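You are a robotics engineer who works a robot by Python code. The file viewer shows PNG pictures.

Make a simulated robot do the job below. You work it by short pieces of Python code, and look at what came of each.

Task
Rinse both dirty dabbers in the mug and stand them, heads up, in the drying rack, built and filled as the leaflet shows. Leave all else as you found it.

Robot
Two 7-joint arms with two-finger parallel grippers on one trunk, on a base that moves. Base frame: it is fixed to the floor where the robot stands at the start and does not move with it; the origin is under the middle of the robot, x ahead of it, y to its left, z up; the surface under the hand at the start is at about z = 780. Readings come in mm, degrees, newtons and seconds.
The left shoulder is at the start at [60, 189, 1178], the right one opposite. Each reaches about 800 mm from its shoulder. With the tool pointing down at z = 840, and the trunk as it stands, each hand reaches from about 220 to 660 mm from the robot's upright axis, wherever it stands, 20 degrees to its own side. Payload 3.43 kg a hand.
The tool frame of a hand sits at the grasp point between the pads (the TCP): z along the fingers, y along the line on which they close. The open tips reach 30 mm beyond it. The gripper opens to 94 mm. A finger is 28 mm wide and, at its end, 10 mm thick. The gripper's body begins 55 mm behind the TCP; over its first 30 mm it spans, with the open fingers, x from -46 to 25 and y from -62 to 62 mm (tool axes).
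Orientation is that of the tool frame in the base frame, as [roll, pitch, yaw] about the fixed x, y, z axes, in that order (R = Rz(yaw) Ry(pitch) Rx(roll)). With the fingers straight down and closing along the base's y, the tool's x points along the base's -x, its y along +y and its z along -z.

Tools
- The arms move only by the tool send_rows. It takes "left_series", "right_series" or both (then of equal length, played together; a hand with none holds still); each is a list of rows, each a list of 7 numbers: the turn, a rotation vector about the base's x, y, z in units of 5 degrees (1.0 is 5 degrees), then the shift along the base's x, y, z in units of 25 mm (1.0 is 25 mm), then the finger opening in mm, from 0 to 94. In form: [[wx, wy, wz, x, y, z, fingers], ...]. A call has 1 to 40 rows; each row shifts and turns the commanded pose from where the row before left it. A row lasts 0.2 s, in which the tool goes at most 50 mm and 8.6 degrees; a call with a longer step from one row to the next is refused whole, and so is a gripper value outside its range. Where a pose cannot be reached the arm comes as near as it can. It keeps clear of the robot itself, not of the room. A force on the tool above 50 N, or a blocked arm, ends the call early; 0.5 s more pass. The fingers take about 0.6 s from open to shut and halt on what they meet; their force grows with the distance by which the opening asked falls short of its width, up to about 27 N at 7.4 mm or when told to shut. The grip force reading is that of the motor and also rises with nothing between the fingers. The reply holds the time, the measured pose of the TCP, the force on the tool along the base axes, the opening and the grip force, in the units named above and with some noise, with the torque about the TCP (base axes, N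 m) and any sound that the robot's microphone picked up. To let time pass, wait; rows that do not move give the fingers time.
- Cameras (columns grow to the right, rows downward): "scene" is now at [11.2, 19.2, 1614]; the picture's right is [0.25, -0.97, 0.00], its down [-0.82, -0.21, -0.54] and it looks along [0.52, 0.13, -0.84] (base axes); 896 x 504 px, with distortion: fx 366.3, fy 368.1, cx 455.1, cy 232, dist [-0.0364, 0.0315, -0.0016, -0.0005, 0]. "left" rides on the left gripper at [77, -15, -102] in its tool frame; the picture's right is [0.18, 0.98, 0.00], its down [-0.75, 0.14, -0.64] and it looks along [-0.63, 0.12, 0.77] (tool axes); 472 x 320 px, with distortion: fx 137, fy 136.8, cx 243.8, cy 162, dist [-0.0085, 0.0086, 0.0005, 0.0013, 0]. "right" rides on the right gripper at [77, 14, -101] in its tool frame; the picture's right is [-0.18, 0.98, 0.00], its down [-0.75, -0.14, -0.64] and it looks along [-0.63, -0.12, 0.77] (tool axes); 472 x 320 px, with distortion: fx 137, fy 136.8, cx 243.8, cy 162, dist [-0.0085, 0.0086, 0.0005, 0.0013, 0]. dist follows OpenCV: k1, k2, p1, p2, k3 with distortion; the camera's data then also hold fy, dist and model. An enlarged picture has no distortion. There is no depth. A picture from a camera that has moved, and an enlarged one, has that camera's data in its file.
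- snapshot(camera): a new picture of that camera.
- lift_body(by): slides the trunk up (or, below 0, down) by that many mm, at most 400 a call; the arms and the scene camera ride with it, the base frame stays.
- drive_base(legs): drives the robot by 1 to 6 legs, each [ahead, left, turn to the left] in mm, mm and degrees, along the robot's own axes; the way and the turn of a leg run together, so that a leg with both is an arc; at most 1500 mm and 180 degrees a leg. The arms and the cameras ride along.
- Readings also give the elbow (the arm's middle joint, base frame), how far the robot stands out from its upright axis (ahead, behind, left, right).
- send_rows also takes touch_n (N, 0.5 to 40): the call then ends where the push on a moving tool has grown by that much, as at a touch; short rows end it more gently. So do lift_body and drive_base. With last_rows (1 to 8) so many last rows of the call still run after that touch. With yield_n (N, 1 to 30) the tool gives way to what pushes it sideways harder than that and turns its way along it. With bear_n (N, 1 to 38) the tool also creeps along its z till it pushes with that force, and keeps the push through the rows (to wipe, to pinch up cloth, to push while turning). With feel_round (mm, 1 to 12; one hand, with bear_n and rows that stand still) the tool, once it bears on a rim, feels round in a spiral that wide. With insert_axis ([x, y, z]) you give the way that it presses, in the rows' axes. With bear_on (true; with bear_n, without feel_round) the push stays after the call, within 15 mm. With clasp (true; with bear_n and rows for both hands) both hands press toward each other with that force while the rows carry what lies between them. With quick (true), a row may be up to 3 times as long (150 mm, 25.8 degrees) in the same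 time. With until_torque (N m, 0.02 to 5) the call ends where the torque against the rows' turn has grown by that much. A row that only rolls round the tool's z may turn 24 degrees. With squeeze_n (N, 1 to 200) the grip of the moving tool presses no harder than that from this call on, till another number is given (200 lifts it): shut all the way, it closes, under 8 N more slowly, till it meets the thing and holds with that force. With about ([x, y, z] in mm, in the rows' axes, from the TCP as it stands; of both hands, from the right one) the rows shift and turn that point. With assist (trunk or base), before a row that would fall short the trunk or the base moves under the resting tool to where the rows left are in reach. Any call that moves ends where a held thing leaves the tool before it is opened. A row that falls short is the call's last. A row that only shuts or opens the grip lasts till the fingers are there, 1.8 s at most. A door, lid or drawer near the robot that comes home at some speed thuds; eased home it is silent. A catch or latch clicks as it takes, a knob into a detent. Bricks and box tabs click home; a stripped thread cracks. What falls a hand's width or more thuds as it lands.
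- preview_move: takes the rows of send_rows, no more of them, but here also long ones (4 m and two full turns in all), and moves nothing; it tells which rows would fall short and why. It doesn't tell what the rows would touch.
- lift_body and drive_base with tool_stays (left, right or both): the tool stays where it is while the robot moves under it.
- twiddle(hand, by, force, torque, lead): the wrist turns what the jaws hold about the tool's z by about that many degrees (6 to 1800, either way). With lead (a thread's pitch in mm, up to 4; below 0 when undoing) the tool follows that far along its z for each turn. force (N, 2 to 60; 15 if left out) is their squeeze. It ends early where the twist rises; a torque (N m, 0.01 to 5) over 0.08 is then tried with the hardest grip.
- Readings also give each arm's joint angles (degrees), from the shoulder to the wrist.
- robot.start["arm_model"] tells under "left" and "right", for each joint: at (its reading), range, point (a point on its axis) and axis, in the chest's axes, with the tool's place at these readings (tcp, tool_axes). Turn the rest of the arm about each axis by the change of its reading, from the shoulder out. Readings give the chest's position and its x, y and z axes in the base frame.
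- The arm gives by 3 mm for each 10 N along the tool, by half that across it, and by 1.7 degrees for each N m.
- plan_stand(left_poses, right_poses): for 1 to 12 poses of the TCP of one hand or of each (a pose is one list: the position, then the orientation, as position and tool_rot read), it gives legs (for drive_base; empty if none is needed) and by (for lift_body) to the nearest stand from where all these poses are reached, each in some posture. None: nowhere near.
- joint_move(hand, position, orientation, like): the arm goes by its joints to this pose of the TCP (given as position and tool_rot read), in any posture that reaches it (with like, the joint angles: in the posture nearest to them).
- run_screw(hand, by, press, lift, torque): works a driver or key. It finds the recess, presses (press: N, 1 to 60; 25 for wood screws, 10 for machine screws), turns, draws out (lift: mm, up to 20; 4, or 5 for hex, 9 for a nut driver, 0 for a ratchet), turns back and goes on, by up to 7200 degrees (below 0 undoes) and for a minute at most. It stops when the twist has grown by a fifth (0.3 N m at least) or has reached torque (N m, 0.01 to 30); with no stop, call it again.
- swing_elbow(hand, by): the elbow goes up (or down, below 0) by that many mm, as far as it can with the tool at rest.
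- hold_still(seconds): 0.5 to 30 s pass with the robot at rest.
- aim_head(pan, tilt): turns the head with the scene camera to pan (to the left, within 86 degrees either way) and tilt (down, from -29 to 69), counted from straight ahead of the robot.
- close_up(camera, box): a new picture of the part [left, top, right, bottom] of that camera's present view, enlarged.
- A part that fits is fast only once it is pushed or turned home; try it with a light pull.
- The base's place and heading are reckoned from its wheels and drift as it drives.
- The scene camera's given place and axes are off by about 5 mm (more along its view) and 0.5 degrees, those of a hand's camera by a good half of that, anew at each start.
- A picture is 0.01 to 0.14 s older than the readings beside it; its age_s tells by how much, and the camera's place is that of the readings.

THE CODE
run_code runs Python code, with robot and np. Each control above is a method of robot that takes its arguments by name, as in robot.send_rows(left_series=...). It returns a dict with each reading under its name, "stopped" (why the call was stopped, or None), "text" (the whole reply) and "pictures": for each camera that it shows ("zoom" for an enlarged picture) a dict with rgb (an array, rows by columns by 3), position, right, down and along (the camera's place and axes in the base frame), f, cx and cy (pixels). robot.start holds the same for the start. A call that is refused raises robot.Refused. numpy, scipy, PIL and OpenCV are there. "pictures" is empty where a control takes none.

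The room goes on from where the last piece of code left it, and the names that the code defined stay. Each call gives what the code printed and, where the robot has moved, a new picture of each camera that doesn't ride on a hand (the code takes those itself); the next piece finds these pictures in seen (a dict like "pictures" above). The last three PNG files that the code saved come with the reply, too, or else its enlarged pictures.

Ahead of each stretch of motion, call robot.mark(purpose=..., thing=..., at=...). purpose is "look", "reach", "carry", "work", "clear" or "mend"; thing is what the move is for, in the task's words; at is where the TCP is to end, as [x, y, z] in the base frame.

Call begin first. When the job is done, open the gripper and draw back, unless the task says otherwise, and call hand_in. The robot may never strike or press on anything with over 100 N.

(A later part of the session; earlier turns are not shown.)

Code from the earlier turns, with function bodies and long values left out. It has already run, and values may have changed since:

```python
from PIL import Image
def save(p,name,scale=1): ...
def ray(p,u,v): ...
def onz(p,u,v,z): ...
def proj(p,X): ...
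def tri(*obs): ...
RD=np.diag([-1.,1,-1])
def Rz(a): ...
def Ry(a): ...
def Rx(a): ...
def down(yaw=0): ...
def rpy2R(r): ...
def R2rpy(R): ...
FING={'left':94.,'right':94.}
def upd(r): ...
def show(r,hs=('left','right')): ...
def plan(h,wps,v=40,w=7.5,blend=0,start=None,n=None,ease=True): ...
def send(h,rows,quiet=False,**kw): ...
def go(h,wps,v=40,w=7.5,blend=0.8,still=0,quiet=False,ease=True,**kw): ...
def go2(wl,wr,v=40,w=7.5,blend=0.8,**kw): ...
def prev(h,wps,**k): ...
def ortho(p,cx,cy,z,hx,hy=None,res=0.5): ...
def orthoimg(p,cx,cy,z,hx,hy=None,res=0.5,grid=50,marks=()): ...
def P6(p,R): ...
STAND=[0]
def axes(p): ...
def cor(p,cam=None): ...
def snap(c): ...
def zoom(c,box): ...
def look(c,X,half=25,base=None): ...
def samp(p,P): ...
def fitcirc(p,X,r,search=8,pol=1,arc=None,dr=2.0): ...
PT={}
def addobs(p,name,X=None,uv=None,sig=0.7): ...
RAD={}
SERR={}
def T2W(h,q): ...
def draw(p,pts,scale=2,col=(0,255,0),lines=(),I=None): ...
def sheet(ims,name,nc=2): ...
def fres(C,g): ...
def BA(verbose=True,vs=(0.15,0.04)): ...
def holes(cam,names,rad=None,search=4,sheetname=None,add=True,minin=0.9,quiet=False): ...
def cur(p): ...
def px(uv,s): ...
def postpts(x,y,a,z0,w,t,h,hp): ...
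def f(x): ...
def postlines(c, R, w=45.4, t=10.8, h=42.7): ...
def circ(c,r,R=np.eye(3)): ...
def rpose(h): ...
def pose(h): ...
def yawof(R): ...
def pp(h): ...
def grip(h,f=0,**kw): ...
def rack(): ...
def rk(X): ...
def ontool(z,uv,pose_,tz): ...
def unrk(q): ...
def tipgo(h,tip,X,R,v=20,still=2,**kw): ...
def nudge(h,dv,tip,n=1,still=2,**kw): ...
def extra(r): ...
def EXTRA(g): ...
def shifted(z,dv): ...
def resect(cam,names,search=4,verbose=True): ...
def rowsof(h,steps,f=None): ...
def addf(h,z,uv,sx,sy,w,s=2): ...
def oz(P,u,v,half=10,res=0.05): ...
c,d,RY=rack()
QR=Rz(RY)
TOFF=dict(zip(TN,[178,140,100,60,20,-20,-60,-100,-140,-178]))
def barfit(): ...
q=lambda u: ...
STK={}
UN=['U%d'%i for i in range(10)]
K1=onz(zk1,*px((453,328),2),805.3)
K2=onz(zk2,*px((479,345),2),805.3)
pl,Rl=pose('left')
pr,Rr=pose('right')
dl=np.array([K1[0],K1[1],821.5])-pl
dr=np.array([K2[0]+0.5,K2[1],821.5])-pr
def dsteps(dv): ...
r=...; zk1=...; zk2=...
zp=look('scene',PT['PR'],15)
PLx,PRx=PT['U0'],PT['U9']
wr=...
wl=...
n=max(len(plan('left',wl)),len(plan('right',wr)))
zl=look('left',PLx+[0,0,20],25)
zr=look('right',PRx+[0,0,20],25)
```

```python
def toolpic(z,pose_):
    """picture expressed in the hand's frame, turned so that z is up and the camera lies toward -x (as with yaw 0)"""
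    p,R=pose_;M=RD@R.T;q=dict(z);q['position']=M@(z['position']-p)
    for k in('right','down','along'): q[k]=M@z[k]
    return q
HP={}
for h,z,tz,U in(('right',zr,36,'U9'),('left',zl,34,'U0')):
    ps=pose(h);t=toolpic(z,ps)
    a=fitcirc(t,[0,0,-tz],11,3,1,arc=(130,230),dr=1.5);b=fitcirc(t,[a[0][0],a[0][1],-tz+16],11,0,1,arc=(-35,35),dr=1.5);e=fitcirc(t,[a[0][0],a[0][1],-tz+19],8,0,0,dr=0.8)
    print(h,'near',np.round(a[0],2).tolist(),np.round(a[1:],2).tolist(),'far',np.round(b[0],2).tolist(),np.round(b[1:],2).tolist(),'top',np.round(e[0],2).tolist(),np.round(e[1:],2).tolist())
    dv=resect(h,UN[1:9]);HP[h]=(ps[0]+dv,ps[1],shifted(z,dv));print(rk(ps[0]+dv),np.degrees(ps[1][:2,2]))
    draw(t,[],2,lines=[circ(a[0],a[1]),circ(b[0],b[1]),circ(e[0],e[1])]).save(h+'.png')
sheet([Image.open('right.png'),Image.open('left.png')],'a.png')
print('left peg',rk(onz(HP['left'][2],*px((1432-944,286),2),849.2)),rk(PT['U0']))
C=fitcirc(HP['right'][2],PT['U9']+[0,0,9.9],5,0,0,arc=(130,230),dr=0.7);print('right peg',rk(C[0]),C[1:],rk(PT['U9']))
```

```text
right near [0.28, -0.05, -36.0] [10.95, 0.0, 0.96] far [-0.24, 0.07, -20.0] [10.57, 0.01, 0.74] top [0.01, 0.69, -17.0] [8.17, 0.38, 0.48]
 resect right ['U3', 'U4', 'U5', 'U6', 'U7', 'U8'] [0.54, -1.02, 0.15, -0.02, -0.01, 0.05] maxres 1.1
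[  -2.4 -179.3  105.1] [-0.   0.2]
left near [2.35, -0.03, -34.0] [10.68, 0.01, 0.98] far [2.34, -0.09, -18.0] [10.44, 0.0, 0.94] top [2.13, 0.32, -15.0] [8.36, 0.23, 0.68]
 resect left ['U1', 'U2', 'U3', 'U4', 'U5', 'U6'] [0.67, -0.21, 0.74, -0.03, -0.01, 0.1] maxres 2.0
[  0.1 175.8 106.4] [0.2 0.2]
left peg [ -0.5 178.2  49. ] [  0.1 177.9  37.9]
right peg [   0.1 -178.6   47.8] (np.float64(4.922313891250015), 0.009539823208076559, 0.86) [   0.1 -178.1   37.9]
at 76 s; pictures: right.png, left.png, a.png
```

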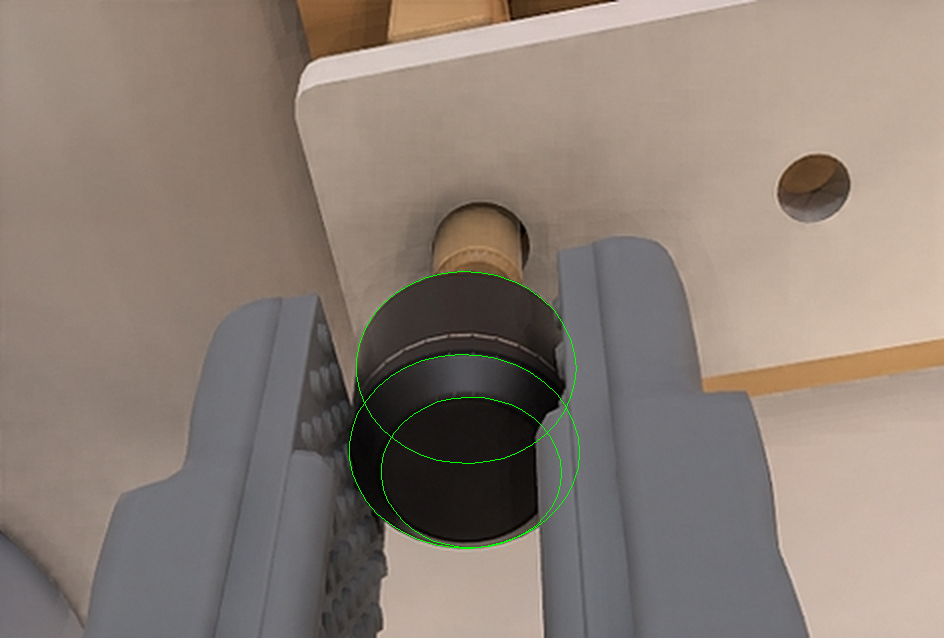

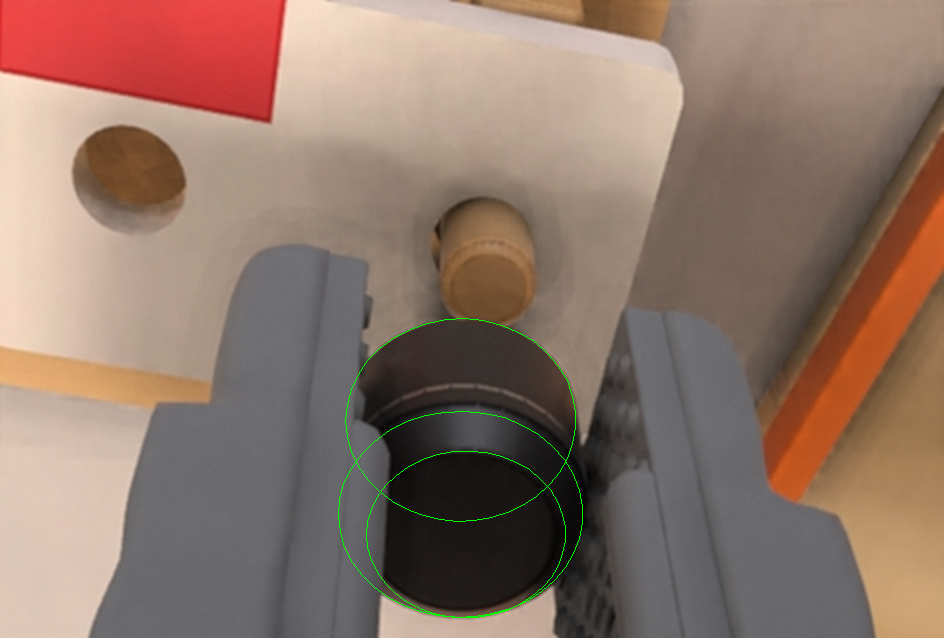

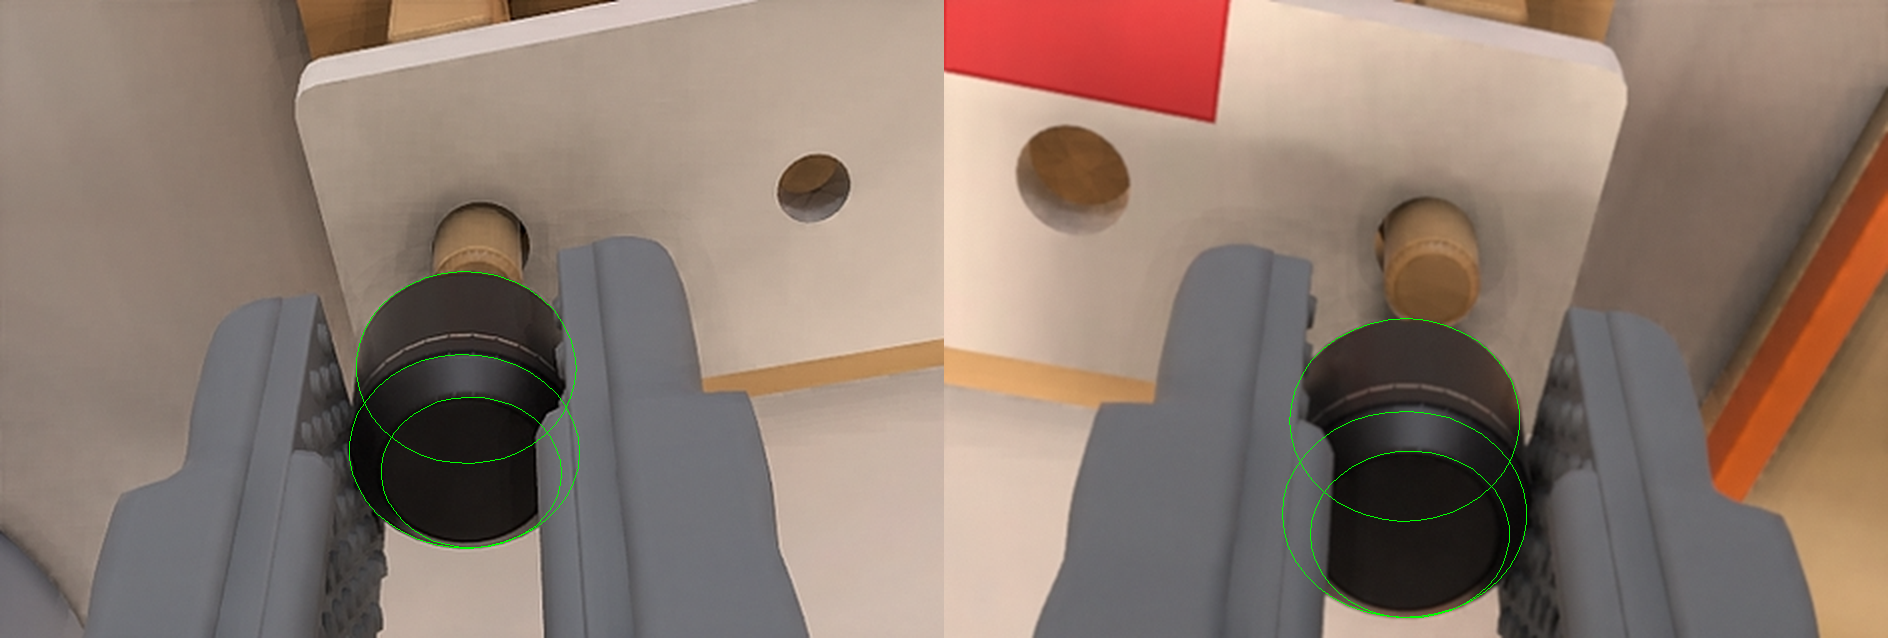

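```python
TIP={'right':np.array([-0.1,0,36]),'left':np.array([-2.3,0,34])}
GOAL={'right':np.array([0.1,-178.6,48.8]),'left':np.array([-0.5,178.2,49])}
def tiperr(h,names=None):
    dv=resect(h,names or UN[1:9],verbose=False);p,R=pose(h);e=rk(p+dv+R@TIP[h])-GOAL[h]
    print(h,'tip-goal',np.round(e,2).tolist(),'tilt',np.round(np.degrees(R[:2,2]),2).tolist(),'dv',dv);return e
el,er=tiperr('left'),tiperr('right')
f=lambda e:[(QR@[-e[0],-e[1],-(e[2]-3)*.7],2),([0,0,-(e[2]-3)*.3],1),([0,0,0],2)]
r=upd(robot.send_rows(left_series=rowsof('left',f(el)),right_series=rowsof('right',f(er))))
el,er=tiperr('left'),tiperr('right')
```

```text
left tip-goal [3.05, -2.3, 23.38] tilt [0.2, 0.2] dv [ 0.7 -0.2  0.7]
right tip-goal [-2.37, -0.58, 20.31] tilt [-0.01, 0.2] dv [ 0.5 -1.   0.1]
left tip-goal [2.51, 1.38, 4.13] tilt [0.22, 0.13] dv [0.6 0.5 0.4]
right tip-goal [-0.19, 1.7, 3.09] tilt [-0.14, 0.21] dv [-0.  -0.6 -0.1]
at 78 s; pictures: scene, 708_zoom.png, 709_zoom.png, 710_zoom.png
```

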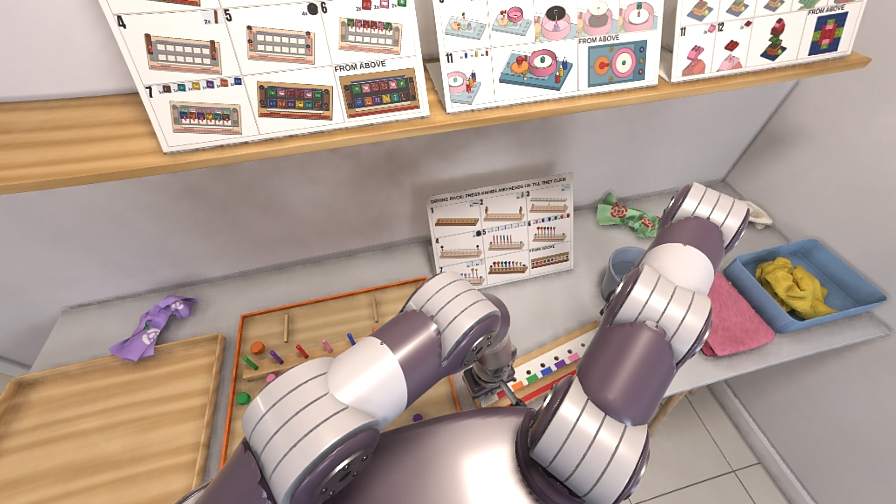

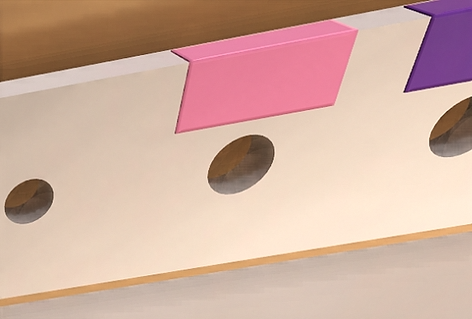

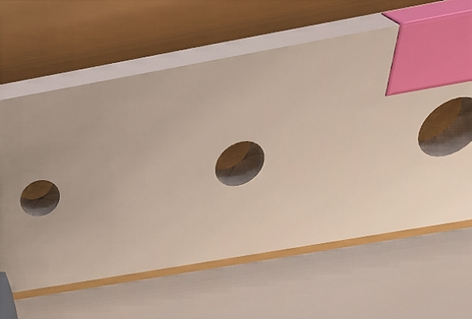

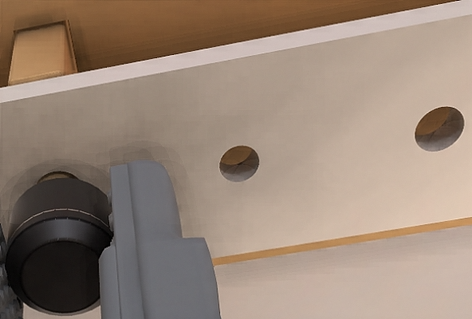

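```python
f=lambda e:[(QR@[-e[0],-e[1],-(e[2]-2)],1),([0,0,0],2)]
r=upd(robot.send_rows(left_series=rowsof('left',f(el)),right_series=rowsof('right',f(er))))
el,er=tiperr('left'),tiperr('right')
if np.hypot(*er[:2])<1.0:
    robot.mark(purpose='work',thing='right knob of the drying rack',at=[447,-636,874])
    r=send('right',rowsof('right',[(QR@[-er[0]*.7,-er[1]*.7,-1],1),([0,0,-14],7)]),touch_n=10);er=tiperr('right')
    save(look('right',PT['U9']+[0,0,8],25),'a.png',2)
```

```text
left tip-goal [0.07, -0.0, 1.55] tilt [0.21, 0.15] dv [ 0.9 -0.4 -1.1]
right tip-goal [-0.24, -1.29, 1.65] tilt [0.05, 0.18] dv [-0.3  0.1  0.2]
at 79 s; pictures: scene, 724_zoom.png, 725_zoom.png, 726_zoom.png
```

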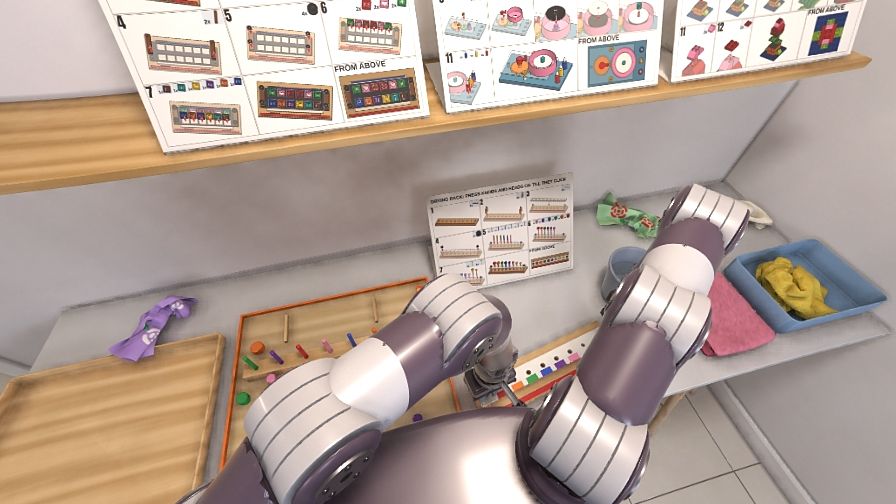

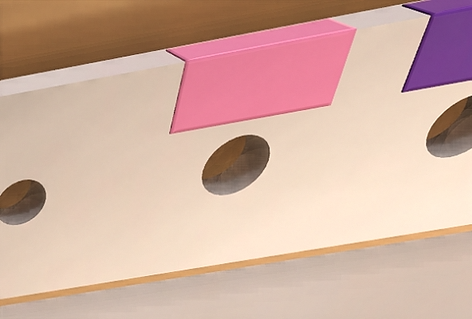

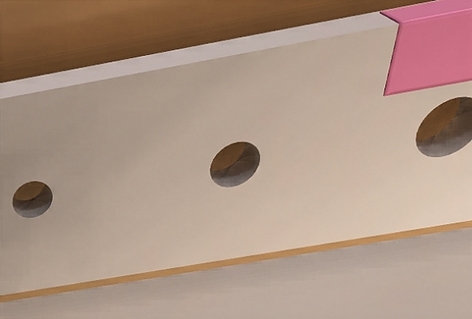

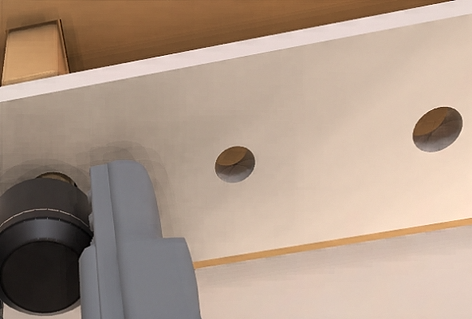

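```python
robot.mark(purpose='work',thing='left knob of the drying rack',at=[384,-285,872])
r=send('left',rowsof('left',[([0,0,-16],8)]),touch_n=12);el=tiperr('left')
save(look('left',PT['U0']+[0,0,8],25),'a.png',2)
```

```text
t 80.9 stopped: None
  left [380.5, -285.8, 873.7] [180.0, 0.1, -169.8] F [1.3, 1.3, 7.9] T [0.04, 0.11, 0.01] w 20.6 g 26.7 J [-62.9, 56.6, 28.8, 80.8, -0.4, 13.7, 73.4]
  > left joints allow a turn about the tool's z of: [240.0, -100.0]
  > heard: snap
left tip-goal [-0.32, 0.22, -10.67] tilt [0.13, 0.06] dv [1.9 1.3 0.9]
at 81 s; pictures: scene, a.png
```

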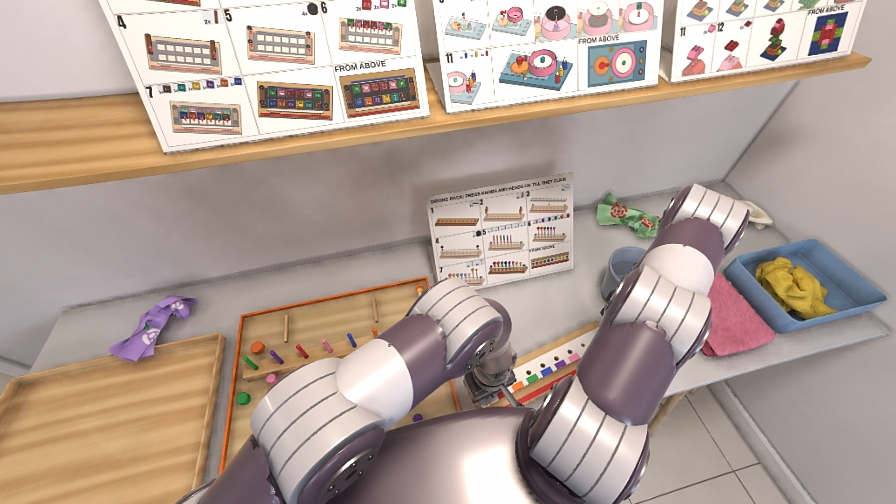

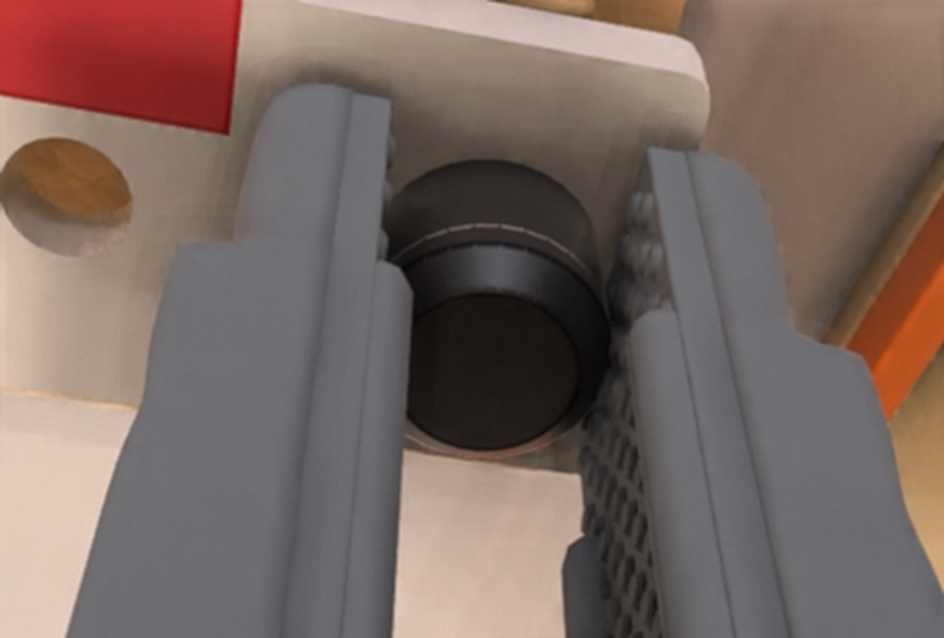

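```python
robot.mark(purpose='work',thing='right knob of the drying rack',at=[447,-636,874])
er=tiperr('right')
r=send('right',rowsof('right',[(QR@[-er[0]*.8,-er[1]*.8,-0.3],1),([0,0,0],1),([0,0,-16],8)]),touch_n=12);er=tiperr('right')
save(look('right',PT['U9']+[0,0,8],25),'a.png',2)
```

```text
right tip-goal [-0.01, -1.06, 1.64] tilt [0.05, 0.18] dv [ 0.1  0.1 -0. ]
t 83.8 stopped: stopped in row 10 (right hand): the force on the tool changed by as much as was asked; the commanded pose now lies on the row's line, as far along as the tool got
  right [446.1, -637.0, 875.4] [179.7, 0.1, -169.8] F [1.3, 1.3, 1.3] T [0.04, -0.07, 0.01] w 21.0 g 26.8 J [53.1, 68.8, 4.2, 93.9, 0.9, 13.2, -64.0]
  > right joints allow a turn about the tool's z of: [230.0, -110.0]
  > heard: snap
  > stopped in row 10 (right hand): the force on the tool changed by as much as was asked; the commanded pose now lies on the row's line, as far along as the tool got
right tip-goal [-0.61, 0.25, -9.11] tilt [0.18, 0.29] dv [-0.4 -0.6 -0.4]
at 84 s; pictures: scene, a.png
```

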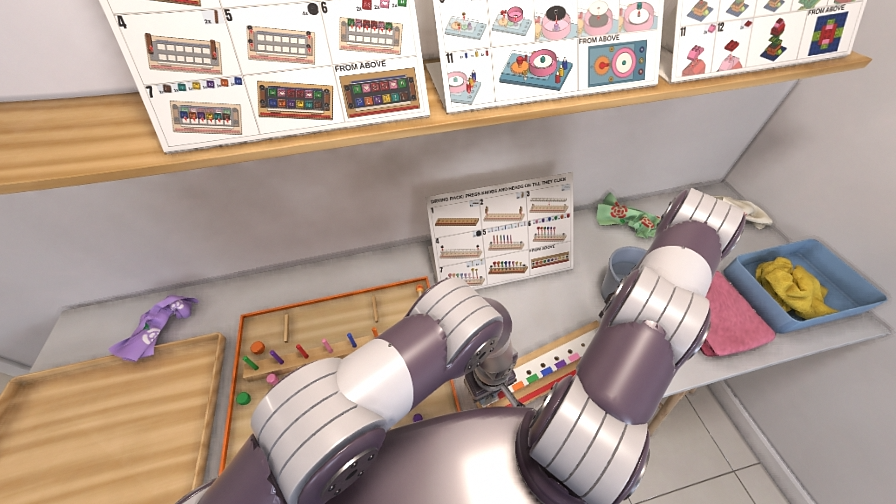

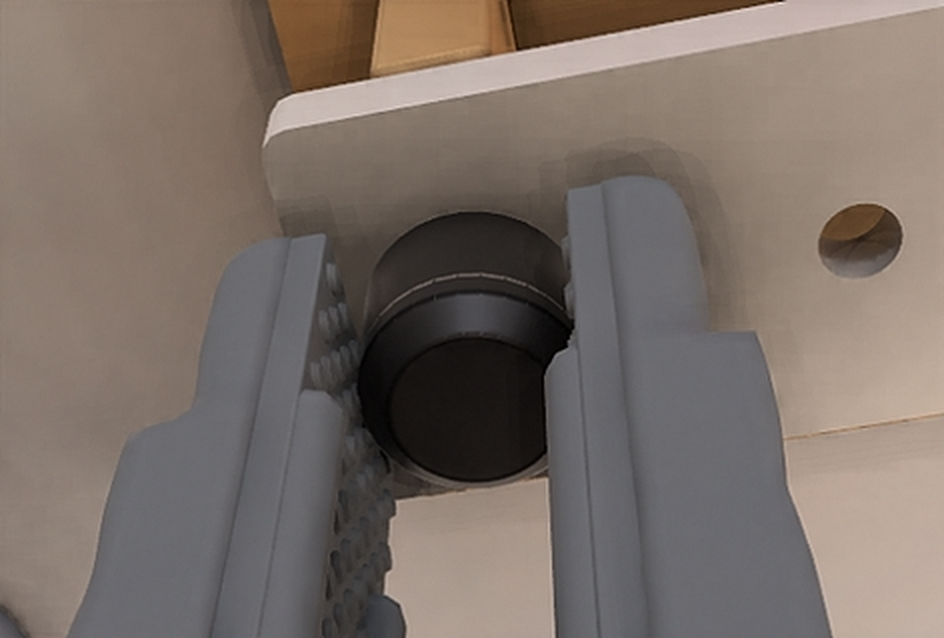

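```python
robot.mark(purpose='work',thing='knobs of the drying rack',at=[447,-636,878])
holes('scene',UN[3:7],add=False)
r=upd(robot.send_rows(left_series=rowsof('left',[([0,0,5.5],2),([0,0,0],1)]),right_series=rowsof('right',[([0,0,3.2],2),([0,0,0],1)]),touch_n=15));show(r)
tiperr('left');tiperr('right');holes('scene',UN[3:7],add=False)
sheet([draw(look('right',PT['U9']+[-10,0,0],35),[],2),draw(look('left',PT['U0']+[-10,0,0],35),[],2)],'a.png')
```

```text
scene U3 [ 405.2 -401.4  838.1] d [-0.2  0.1  0. ] r 5.90
  scene U4 [ 412.2 -440.7  838.1] d [-0.2  0.1  0. ] r 5.92
  scene U5 [ 419.4 -480.1  838.1] d [-0.2  0.1  0. ] r 5.92
  scene U6 [ 426.5 -519.4  838.1] d [-0.2  0.1  0. ] r 5.94
t 84.9 stopped: None
  left [381.4, -284.7, 878.5] [179.9, 0.3, -169.7] F [-0.5, 0.0, -1.3] T [-0.03, -0.05, 0.0] w 20.6 g 27.7 J [-62.9, 55.6, 28.8, 81.5, -0.7, 14.0, 73.7]
  right [446.0, -635.6, 877.3] [179.8, 0.0, -169.8] F [0.5, -1.3, -0.7] T [0.02, -0.03, 0.01] w 21.0 g 26.7 J [52.9, 68.3, 4.4, 94.4, 0.3, 12.9, -63.3]
  > left joints allow a turn about the tool's z of: [240.0, -100.0]
  > right joints allow a turn about the tool's z of: [230.0, -110.0]
left tip-goal [-0.75, 0.37, -8.65] tilt [0.26, 0.23] dv [-1.1 -0.6 -3.1]
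right tip-goal [0.14, 1.67, -11.01] tilt [0.04, 0.18] dv [-0.5  0.3 -3.5]
  scene U3 [ 406.4 -402.4  838.1] d [ 1.1 -1.   0. ] r 5.91
  scene U4 [ 413.3 -441.8  838.1] d [ 0.8 -1.   0. ] r 5.90
  scene U5 [ 420.2 -481.2  838.1] d [ 0.6 -1.   0. ] r 5.91
  scene U6 [ 427.1 -520.5  838.1] d [ 0.4 -1.   0. ] r 5.92
at 85 s; pictures: scene, a.png
```

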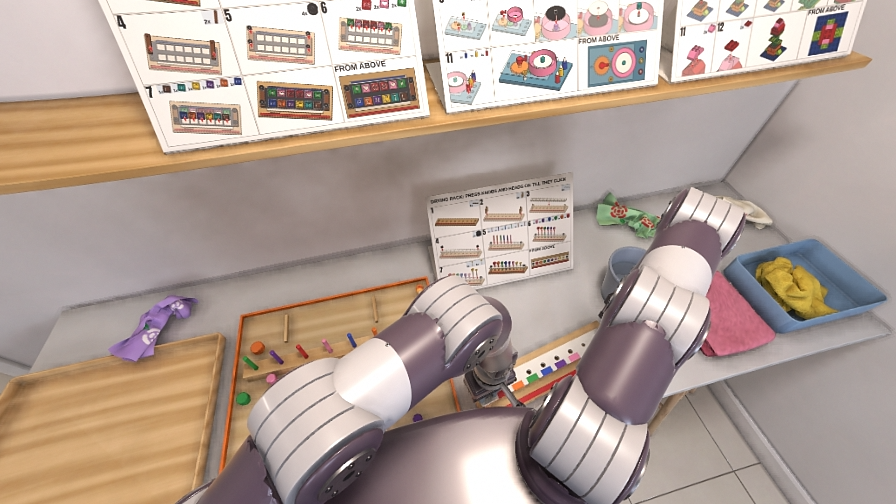

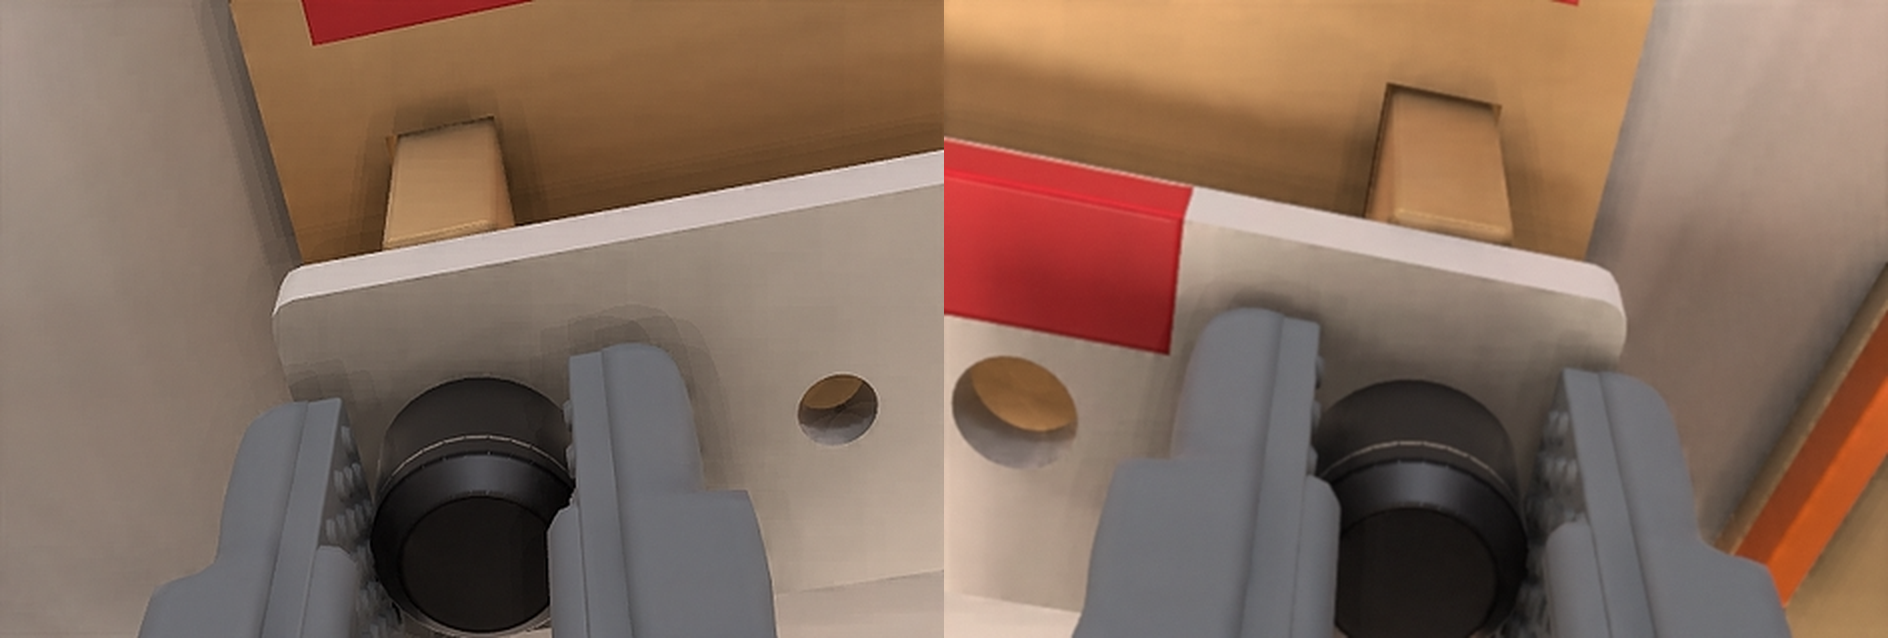

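```python
r=upd(robot.send_rows(left_series=rowsof('left',[([0,0,-4.5],2),([0,0,0],1)]),right_series=rowsof('right',[([0,0,-4.2],2),([0,0,0],1)]),touch_n=12));show(r)
holes('scene',UN[3:7],add=False)
robot.mark(purpose='clear',thing='knobs of the drying rack',at=[447,-636,930])
r=upd(robot.send_rows(left_series=[[0]*6+[38]],right_series=[[0]*6+[38]]));FING['left']=FING['right']=38
pl,_=pose('left');pr,_=pose('right')
wl=[([pl[0],pl[1],915],None),([450,-200,950],down(-15)),([589,153,955],down(-85),32)]
wr=[([pr[0],pr[1],915],None),([400,-660,970],None),([305,-700,990],None,50)]
n=max(len(plan('left',wl)),len(plan('right',wr)));t=robot.preview_move(left_series=plan('left',wl,n=n),right_series=plan('right',wr,n=n))['text'];print(t)
if t.startswith('every'):
    robot.mark(purpose='reach',thing='pink stick',at=[589,58,890])
    go2(wl,wr)
    u1=holes('scene',UN[1:9],add=False);save(look('scene',c+[0,0,30],190),'a.png',1.5)
```

```text
t 85.6 stopped: None
  left [379.3, -286.1, 874.0] [180.0, 0.3, -169.7] F [0.6, 0.9, -0.2] T [0.01, -0.08, 0.03] w 20.6 g 27.7 J [-63.1, 56.4, 28.9, 80.9, -1.3, 13.7, 74.4]
  right [448.4, -636.0, 875.7] [179.9, -0.1, -169.7] F [-1.9, 0.3, 5.1] T [0.04, 0.06, 0.03] w 21.0 g 27.0 J [52.9, 68.9, 4.3, 93.7, 0.1, 13.3, -63.0]
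  > left joints allow a turn about the tool's z of: [240.0, -100.0]
  > right joints allow a turn about the tool's z of: [230.0, -110.0]
  scene U3 [ 405.  -401.2  838.1] d [-0.4  0.3  0. ] r 5.92
  scene U4 [ 412.2 -440.6  838.1] d [-0.3  0.3  0. ] r 5.93
  scene U5 [ 419.3 -479.9  838.1] d [-0.2  0.3  0. ] r 5.94
  scene U6 [ 426.6 -519.3  838.1] d [-0.   0.2  0. ] r 5.94
every row is in reach
t 90.4 stopped: None
  left [590.1, 153.9, 957.0] [-179.6, -0.1, 94.9] F [0.5, 0.4, 0.1] T [-0.03, 0.01, -0.02] w 32.5 g 0.1 J [12.9, 41.9, 30.0, 86.3, 0.0, 22.3, -98.1]
  right [308.1, -701.4, 988.1] [179.7, 0.1, -169.7] F [-0.5, 0.1, 0.4] T [-0.03, -0.03, -0.03] w 50.2 g 0.0 J [75.1, 50.4, 3.6, 104.8, 0.5, 21.3, -85.7]
  > left joints allow a turn about the tool's z of: [70.0, -270.0]
  > right joints allow a turn about the tool's z of: [250.0, -80.0]
  scene U1 [ 390.8 -322.7  838.1] d [-0.4  0.1  0. ] r 5.90
  scene U2 [ 398.  -362.   838.1] d [-0.3  0.1  0. ] r 5.90
  scene U3 [ 405.1 -401.4  838.1] d [-0.2  0.1  0. ] r 5.90
  scene U4 [ 412.3 -440.7  838.1] d [-0.2  0.1  0. ] r 5.91
  scene U5 [ 419.5 -480.1  838.1] d [-0.   0.1  0. ] r 5.90
  scene U6 [ 426.7 -519.5  838.1] d [0.  0.1 0. ] r 5.87
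  scene U7 [ 433.8 -558.8  838.1] d [0.  0.1 0. ] r 4.70
  scene U8 [ 441.1 -598.2  838.1] d [0.3 0.1 0. ] r 3.98
at 90 s; pictures: scene, a.png
```

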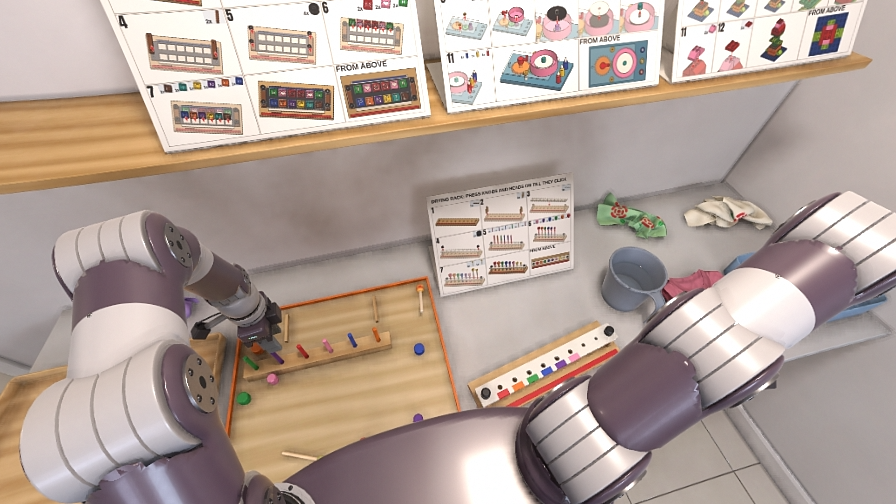

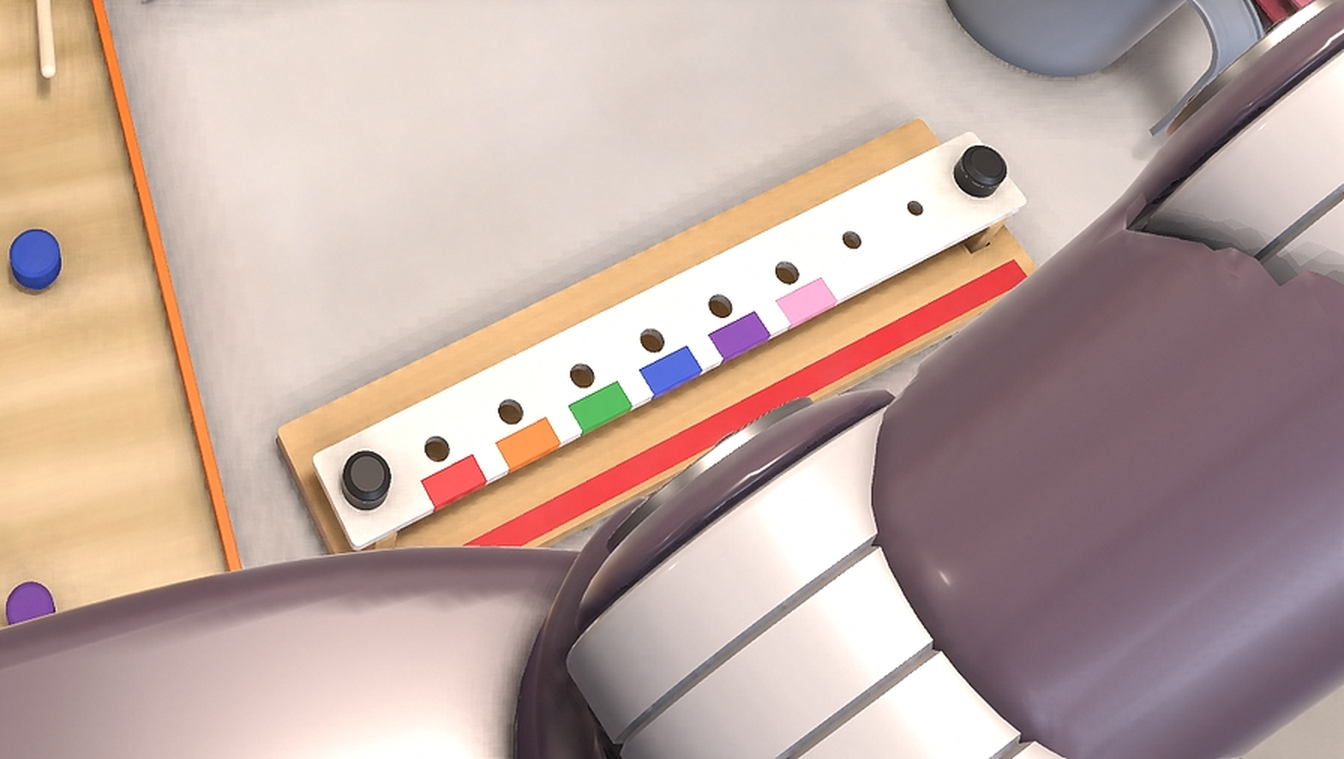

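```python
for n in u1: PT[n]=u1[n]
V3=[zoom('scene',b) for b in ([310,275,460,360],[570,235,720,320])]
r=upd(robot.drive_base(legs=[[0,-95,0]]));show(r);print(r['robot x, y, heading'])
u2=holes('scene',UN[1:9],add=False,search=8)
V4=[zoom('scene',b) for b in ([270,285,420,370],[540,245,690,330])]
sheet([draw(cur(V4[0]),[STK[k] for k in STK],1),draw(V4[1],[],1)],'a.png')
```

```text
t 92.0 stopped: None
  left [589.8, 60.6, 959.3] [-179.5, -0.2, 95.1] F [-0.2, -0.4, -0.4] T [0.05, 0.0, 0.0] w 32.5 g 0.1 J [12.7, 41.9, 30.0, 86.3, -0.1, 22.2, -97.8]
  right [308.6, -794.0, 987.0] [179.7, -0.1, -169.6] F [-0.2, -0.5, 0.3] T [0.0, 0.0, 0.01] w 50.2 g 0.1 J [75.1, 50.4, 3.6, 104.7, -0.1, 21.3, -85.1]
[136.9, -214.6, 0.5]
  scene U1 [ 390.9 -321.8  838.1] d [0.1 0.9 0. ] r 5.90
  scene U2 [ 398.  -361.   838.1] d [0. 1. 0.] r 5.90
  scene U3 [ 405.2 -400.4  838.1] d [0. 1. 0.] r 5.90
  scene U4 [ 412.4 -439.8  838.1] d [0.1 1.  0. ] r 5.89
  scene U5 [ 419.6 -479.1  838.1] d [0.1 1.  0. ] r 5.89
  scene U6 [ 426.7 -518.5  838.1] d [0. 1. 0.] r 5.90
  scene U7 [ 433.9 -557.8  838.1] d [0.1 1.  0. ] r 4.68
  scene U8 [ 441.1 -597.1  838.1] d [0.  1.1 0. ] r 4.01
at 92 s; pictures: scene, a.png
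```

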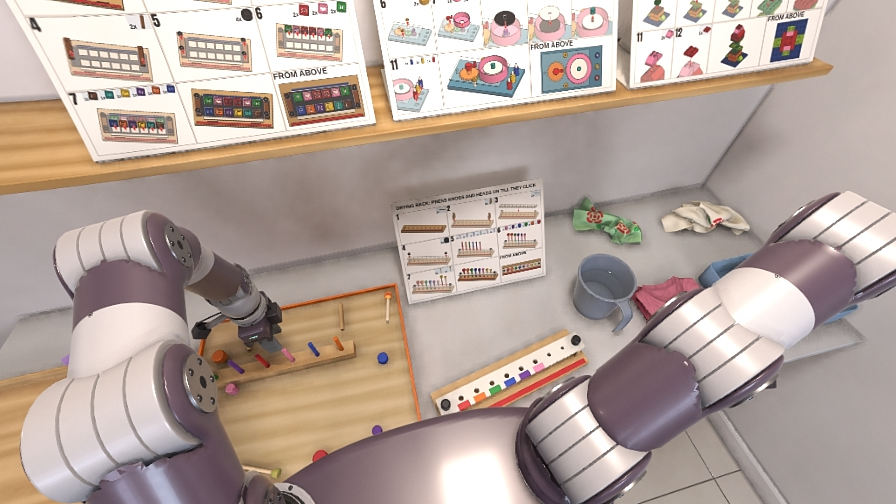

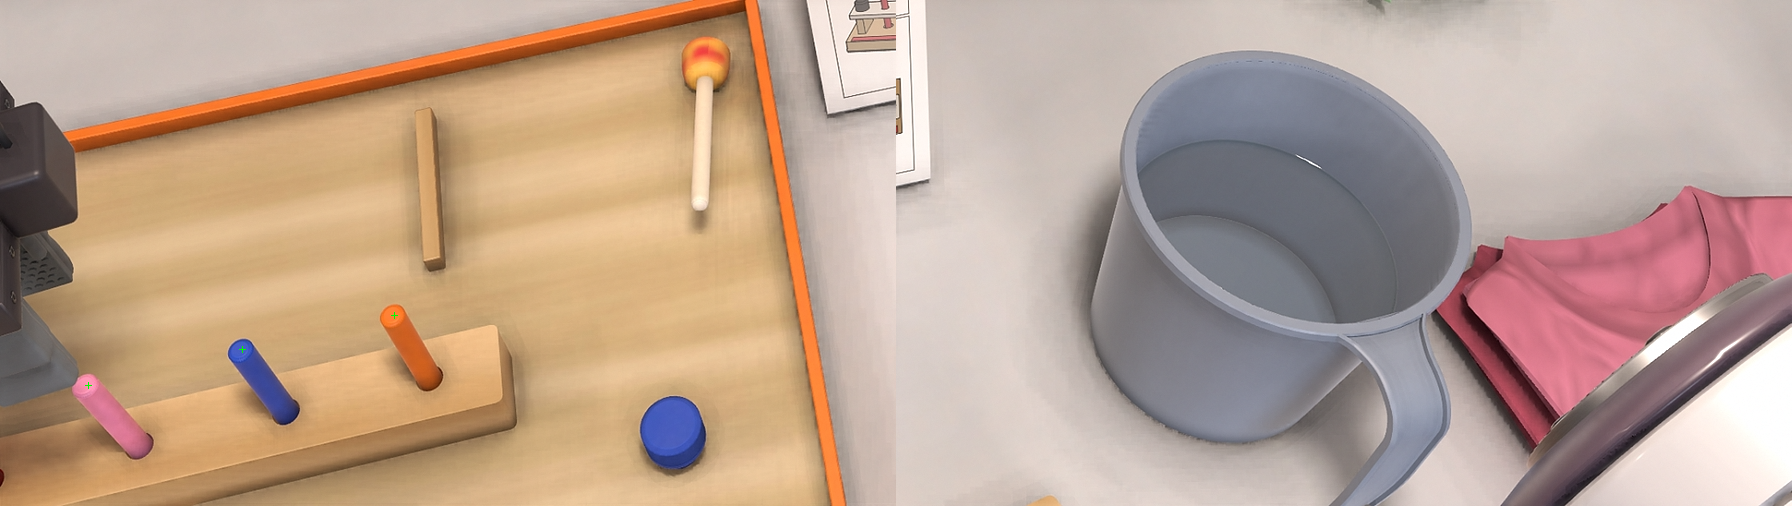

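```python
sh=np.array([0.05,1.0,0]);SERR[0]=SERR[0]+sh;SERR[1]=sh.copy();STAND[0]=2
for v in V4: v['stand']=2
for n in PT: PT[n]=PT[n]+sh
for k in STK: STK[k]=STK[k]+sh
c=c+sh
for n in u2: PT[n]=u2[n]
z=look('left',STK['pink']-[0,0,25],30);zs=z
for k in('pink','red'):
    zt=look('left',STK[k],12);C=fitcirc(zt,[STK[k][0],STK[k][1],878.5],5,4,0,dr=.8);print(k,C,STK[k])
sheet([draw(z,[STK['pink']],2,lines=[circ([589.1,59.4,816],5.8),circ([589.1,59.4,879],5)]),draw(snap('left'),[],2)],'a.png')
for k,U in(('pink','U6'),('red','U1')):
    X=PT[U];prev('left',[([589,59,890],down(-85)),([589,59,975],None),([500,-200,975],None),([X[0],X[1],955],down(-80)),([X[0],X[1],885],None)],v=70)
```

```text
pink (array([589. ,  56.1, 878.5]), np.float64(4.763388827412044), 0.1002159446723887, 0.8166666666666667) [589.1  59.5 878.1]
red (array([589.2, 116.9, 878.5]), np.float64(4.99222034642839), 0.002823824875863412, 1.0) [588.  119.2 880.8]
every row is in reach
every row is in reach
at 92 s; pictures: scene, a.png
```

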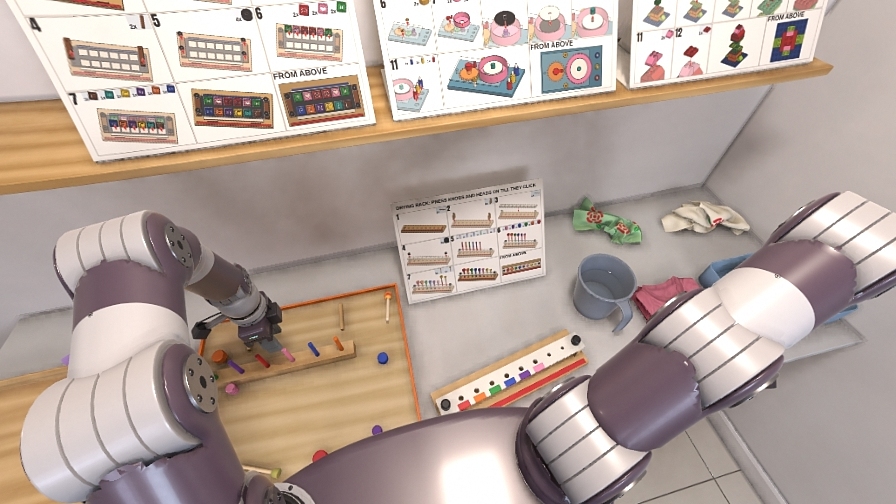

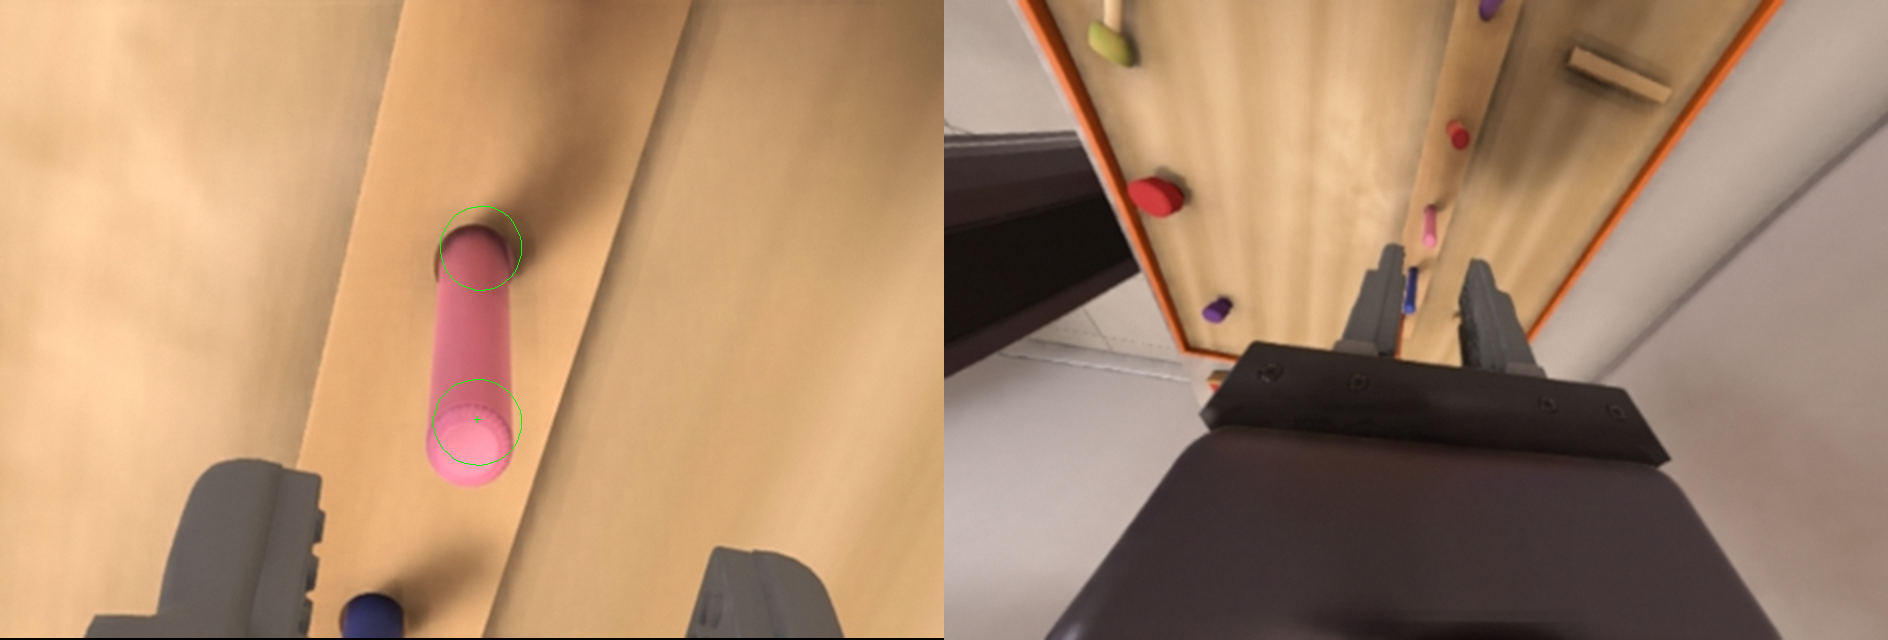

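```python
p,R=pose('left');X=np.array([589.0,56.8,889.5])
go('left',[([X[0],X[1],920],down(-85),26),(X,None,24)],v=25,still=1,quiet=True)
grip('left');pg,_=pp('left')
robot.mark(purpose='carry',thing='pink stick',at=[427,-518,888])
U=PT['U6']
go('left',[([pg[0],pg[1],945],None),([545,-20,965],None),([U[0]+25,U[1]+60,965],down(-80)),([U[0],U[1],955],None)],still=2)
p,R=pp('left');tp=p+R@[0,0,100]
zl=look('left',tp,25);zr=look('right',tp,40);zs=look('scene',tp,40)
sheet([draw(zl,[tp,U],2),draw(zr,[tp,U],2),draw(zs,[tp,U],1),draw(snap('left'),[],2)],'a.png')
```

```text
t 94.0 stopped: None
  left [588.5, 62.2, 888.9] [-179.8, -0.2, 95.1] F [0.2, -0.1, -0.1] T [0.02, 0.02, -0.01] w 8.7 g 27.0 J [12.7, 52.9, 31.5, 79.0, -0.3, 16.8, -97.5]
  > left joints allow a turn about the tool's z of: [70.0, -270.0]
left true [589.5  61.3 888.4] yaw -84.91 z axis [-0.15, 0.04]
t 98.3 stopped: None
  left [426.2, -521.8, 954.9] [-179.9, 0.0, 100.1] F [0.0, 0.1, 0.1] T [-0.02, 0.02, 0.05] w 8.8 g 26.9 J [-65.5, 70.4, 10.9, 49.0, 0.1, 49.5, -14.9]
  > left joints allow a turn about the tool's z of: [150.0, -180.0]
left true [ 427.9 -521.4  953.6] yaw -79.99 z axis [0.06, -0.0]
at 98 s; pictures: scene, a.png
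```

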